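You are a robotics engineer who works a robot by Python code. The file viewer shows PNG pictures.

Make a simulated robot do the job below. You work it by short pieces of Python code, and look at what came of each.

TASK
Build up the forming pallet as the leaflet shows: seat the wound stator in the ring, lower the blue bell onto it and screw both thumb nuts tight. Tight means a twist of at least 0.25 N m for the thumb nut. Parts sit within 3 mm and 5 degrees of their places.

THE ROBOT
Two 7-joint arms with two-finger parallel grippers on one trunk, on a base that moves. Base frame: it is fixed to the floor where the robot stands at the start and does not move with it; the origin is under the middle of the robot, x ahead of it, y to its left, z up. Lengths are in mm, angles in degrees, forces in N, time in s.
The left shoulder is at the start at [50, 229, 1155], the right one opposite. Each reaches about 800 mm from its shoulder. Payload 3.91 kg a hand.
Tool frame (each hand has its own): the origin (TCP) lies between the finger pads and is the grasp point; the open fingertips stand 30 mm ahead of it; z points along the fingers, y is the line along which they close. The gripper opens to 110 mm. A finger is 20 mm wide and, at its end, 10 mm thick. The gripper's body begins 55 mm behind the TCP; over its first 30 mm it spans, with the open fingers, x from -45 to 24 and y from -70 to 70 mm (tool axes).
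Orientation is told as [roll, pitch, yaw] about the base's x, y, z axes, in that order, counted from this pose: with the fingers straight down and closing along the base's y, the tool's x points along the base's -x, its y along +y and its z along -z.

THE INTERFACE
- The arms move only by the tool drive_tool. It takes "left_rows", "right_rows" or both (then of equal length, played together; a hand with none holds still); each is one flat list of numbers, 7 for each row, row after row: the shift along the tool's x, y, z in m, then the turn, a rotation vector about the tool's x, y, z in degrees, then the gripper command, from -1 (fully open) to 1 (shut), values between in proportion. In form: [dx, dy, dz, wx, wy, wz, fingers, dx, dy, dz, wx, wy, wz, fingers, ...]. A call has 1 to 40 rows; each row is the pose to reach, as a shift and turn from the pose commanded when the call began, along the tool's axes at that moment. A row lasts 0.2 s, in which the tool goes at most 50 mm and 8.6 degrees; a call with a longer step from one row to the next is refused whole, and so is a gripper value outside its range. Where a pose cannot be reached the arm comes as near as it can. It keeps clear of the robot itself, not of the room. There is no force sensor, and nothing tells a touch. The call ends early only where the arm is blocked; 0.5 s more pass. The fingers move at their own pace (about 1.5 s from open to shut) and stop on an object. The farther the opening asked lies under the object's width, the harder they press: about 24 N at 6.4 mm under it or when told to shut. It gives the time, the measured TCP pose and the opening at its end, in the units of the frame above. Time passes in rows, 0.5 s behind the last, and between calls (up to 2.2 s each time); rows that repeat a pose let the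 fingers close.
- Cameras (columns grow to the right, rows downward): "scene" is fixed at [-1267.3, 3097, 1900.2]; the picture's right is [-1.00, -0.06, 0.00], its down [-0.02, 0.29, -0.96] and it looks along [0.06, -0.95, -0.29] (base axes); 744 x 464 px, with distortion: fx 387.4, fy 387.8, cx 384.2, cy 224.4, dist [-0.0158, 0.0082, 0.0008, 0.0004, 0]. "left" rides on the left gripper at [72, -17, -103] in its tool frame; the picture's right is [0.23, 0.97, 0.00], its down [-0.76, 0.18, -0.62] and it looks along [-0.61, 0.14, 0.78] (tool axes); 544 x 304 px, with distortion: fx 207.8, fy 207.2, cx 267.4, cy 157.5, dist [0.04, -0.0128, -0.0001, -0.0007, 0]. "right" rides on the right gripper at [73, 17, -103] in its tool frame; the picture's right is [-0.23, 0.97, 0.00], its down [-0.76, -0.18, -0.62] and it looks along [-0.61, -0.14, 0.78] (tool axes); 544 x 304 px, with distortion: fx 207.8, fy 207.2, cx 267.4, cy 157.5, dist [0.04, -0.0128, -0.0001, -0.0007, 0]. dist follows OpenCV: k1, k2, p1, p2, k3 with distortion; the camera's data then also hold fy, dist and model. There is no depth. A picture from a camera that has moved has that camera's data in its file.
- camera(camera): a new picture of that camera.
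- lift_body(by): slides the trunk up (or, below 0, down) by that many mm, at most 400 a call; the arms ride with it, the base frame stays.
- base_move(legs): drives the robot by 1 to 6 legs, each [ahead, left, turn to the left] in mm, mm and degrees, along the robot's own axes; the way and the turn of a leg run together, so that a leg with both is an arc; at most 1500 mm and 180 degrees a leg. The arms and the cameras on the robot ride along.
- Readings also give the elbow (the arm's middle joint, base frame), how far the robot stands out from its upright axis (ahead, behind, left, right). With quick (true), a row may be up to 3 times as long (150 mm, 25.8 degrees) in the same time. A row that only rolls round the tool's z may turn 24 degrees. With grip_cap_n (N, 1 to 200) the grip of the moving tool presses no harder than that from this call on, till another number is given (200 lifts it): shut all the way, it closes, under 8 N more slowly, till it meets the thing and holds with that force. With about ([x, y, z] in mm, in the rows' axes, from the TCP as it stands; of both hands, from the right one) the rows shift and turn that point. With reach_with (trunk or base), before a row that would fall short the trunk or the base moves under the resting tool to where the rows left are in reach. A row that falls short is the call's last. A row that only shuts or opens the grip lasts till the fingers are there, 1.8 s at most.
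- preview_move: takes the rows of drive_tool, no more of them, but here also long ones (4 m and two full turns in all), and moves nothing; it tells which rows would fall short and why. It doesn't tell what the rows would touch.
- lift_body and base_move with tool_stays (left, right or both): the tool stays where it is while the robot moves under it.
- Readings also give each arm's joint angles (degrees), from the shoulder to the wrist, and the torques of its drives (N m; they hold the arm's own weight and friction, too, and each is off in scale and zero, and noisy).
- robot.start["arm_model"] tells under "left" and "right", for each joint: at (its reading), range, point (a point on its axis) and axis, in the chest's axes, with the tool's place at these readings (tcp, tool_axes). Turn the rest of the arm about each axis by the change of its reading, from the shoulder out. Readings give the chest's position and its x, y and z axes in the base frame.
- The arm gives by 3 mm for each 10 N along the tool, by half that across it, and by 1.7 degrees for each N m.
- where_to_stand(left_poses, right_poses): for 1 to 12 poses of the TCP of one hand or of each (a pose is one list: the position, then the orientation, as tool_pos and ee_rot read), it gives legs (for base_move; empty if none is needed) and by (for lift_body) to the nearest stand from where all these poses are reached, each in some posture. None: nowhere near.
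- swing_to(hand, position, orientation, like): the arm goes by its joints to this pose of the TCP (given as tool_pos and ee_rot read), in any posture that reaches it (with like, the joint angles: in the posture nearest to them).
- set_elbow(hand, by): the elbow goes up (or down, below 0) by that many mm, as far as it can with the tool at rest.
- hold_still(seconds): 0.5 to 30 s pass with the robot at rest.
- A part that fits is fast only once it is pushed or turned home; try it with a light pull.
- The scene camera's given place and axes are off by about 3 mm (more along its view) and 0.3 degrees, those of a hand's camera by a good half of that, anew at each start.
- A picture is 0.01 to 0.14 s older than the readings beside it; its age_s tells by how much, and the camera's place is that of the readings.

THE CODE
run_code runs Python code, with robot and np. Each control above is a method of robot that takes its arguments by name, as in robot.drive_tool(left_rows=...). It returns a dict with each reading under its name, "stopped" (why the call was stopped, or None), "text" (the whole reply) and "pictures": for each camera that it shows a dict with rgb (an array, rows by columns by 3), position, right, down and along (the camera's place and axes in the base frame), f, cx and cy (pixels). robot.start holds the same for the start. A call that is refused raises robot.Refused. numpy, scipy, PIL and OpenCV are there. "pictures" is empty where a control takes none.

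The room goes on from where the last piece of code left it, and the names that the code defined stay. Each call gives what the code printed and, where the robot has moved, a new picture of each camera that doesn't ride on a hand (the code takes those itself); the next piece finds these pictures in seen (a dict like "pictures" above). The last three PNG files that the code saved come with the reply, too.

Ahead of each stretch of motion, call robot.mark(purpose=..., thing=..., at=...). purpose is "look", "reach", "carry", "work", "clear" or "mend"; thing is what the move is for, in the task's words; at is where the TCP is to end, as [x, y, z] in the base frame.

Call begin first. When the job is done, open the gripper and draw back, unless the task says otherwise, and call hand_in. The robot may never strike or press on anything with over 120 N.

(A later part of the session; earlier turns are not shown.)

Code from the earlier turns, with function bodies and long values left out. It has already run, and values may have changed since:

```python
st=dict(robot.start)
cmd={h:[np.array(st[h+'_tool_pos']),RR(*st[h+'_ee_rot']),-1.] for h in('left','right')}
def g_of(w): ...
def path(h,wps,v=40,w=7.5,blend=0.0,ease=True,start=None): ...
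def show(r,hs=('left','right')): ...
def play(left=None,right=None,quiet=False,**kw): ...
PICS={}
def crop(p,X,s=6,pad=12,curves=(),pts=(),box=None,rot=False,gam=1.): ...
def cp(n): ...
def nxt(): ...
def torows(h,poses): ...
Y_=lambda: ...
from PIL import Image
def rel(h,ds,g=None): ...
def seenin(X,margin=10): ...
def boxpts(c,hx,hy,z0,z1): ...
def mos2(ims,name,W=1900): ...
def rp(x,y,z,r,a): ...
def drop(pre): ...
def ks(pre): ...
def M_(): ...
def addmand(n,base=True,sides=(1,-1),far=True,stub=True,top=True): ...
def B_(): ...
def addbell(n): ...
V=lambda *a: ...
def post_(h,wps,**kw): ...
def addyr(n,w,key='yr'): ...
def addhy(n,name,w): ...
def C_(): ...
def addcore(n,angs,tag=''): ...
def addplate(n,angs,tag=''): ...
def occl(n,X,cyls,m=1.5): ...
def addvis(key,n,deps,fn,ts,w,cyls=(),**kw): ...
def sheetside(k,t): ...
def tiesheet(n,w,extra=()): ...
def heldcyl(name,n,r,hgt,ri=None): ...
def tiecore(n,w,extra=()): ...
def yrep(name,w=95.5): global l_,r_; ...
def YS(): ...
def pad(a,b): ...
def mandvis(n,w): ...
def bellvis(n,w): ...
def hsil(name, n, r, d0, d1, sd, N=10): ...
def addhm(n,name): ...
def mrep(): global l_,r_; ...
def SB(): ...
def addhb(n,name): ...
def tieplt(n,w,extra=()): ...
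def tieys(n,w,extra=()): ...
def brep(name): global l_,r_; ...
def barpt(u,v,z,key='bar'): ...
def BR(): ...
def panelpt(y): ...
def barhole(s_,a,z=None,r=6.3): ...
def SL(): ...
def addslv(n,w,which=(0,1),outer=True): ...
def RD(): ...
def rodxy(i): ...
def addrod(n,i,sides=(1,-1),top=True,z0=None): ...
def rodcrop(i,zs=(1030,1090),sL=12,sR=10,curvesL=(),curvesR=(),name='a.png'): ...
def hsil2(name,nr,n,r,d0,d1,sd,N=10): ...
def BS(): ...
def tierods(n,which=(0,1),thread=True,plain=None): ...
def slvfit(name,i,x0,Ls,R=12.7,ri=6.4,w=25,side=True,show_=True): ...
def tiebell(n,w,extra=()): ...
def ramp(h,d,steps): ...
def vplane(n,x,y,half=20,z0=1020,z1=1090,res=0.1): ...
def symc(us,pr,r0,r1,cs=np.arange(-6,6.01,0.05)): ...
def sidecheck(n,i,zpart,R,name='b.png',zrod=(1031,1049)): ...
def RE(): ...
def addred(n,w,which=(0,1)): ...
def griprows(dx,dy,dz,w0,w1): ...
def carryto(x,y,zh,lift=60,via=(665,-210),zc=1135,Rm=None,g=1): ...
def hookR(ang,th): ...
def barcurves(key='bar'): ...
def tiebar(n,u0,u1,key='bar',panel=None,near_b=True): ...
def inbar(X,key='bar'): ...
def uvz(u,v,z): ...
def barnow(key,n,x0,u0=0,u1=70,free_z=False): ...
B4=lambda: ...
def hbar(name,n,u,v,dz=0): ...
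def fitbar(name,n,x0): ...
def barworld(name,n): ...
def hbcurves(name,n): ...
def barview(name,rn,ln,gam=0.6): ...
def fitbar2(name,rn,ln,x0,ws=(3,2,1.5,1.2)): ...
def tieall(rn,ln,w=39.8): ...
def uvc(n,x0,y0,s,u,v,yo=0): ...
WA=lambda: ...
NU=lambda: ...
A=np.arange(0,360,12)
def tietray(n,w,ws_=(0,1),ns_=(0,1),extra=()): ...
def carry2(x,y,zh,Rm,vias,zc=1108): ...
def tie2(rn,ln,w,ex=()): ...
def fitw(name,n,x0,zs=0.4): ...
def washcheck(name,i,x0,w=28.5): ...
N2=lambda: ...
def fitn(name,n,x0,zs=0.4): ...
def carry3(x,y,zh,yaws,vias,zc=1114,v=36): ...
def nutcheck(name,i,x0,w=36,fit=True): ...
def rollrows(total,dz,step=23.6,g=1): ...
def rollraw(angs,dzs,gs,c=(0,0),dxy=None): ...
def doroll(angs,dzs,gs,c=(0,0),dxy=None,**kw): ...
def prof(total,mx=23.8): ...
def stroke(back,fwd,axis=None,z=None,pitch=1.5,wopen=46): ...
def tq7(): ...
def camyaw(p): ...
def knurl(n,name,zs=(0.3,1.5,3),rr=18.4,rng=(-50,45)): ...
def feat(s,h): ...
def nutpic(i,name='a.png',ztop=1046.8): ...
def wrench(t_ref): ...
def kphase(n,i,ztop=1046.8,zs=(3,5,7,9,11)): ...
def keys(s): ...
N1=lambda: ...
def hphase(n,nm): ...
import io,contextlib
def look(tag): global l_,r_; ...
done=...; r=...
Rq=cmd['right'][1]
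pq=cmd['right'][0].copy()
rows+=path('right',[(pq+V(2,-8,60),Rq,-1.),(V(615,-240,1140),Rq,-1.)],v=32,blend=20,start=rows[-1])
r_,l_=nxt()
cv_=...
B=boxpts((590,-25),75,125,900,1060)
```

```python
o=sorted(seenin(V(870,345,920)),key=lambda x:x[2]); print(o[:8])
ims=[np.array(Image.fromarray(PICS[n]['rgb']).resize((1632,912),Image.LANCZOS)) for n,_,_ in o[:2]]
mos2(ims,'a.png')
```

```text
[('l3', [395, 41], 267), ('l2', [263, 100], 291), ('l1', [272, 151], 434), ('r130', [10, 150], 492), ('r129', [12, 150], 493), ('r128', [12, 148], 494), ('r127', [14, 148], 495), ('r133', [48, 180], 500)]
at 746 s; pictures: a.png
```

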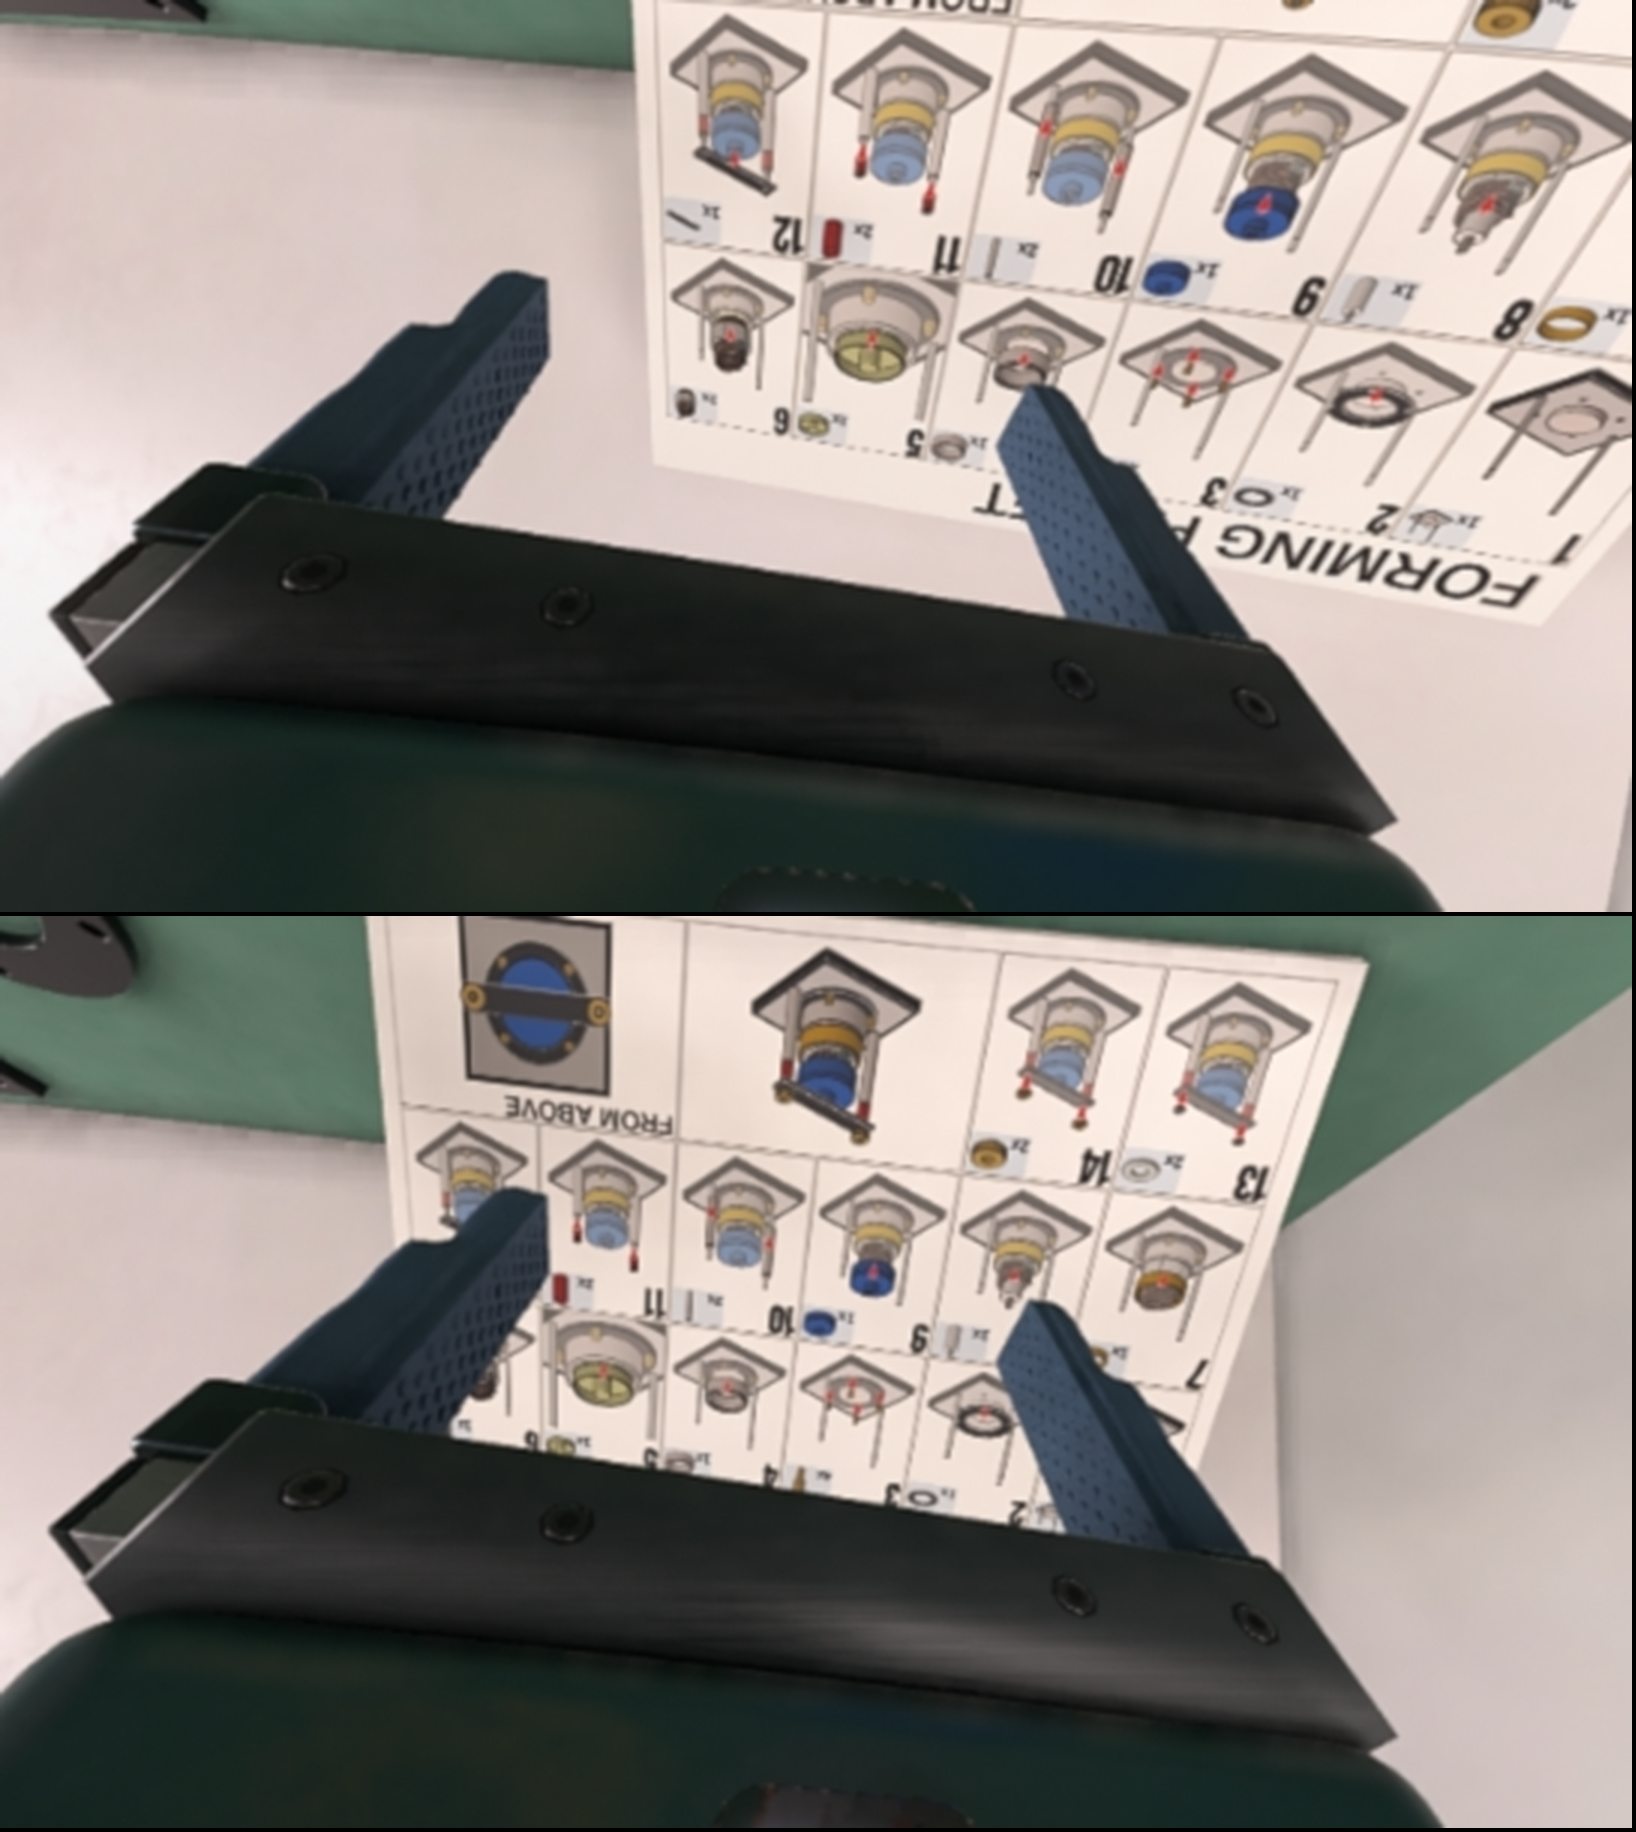

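Request:
hand_in()

```text
Handed in.
```

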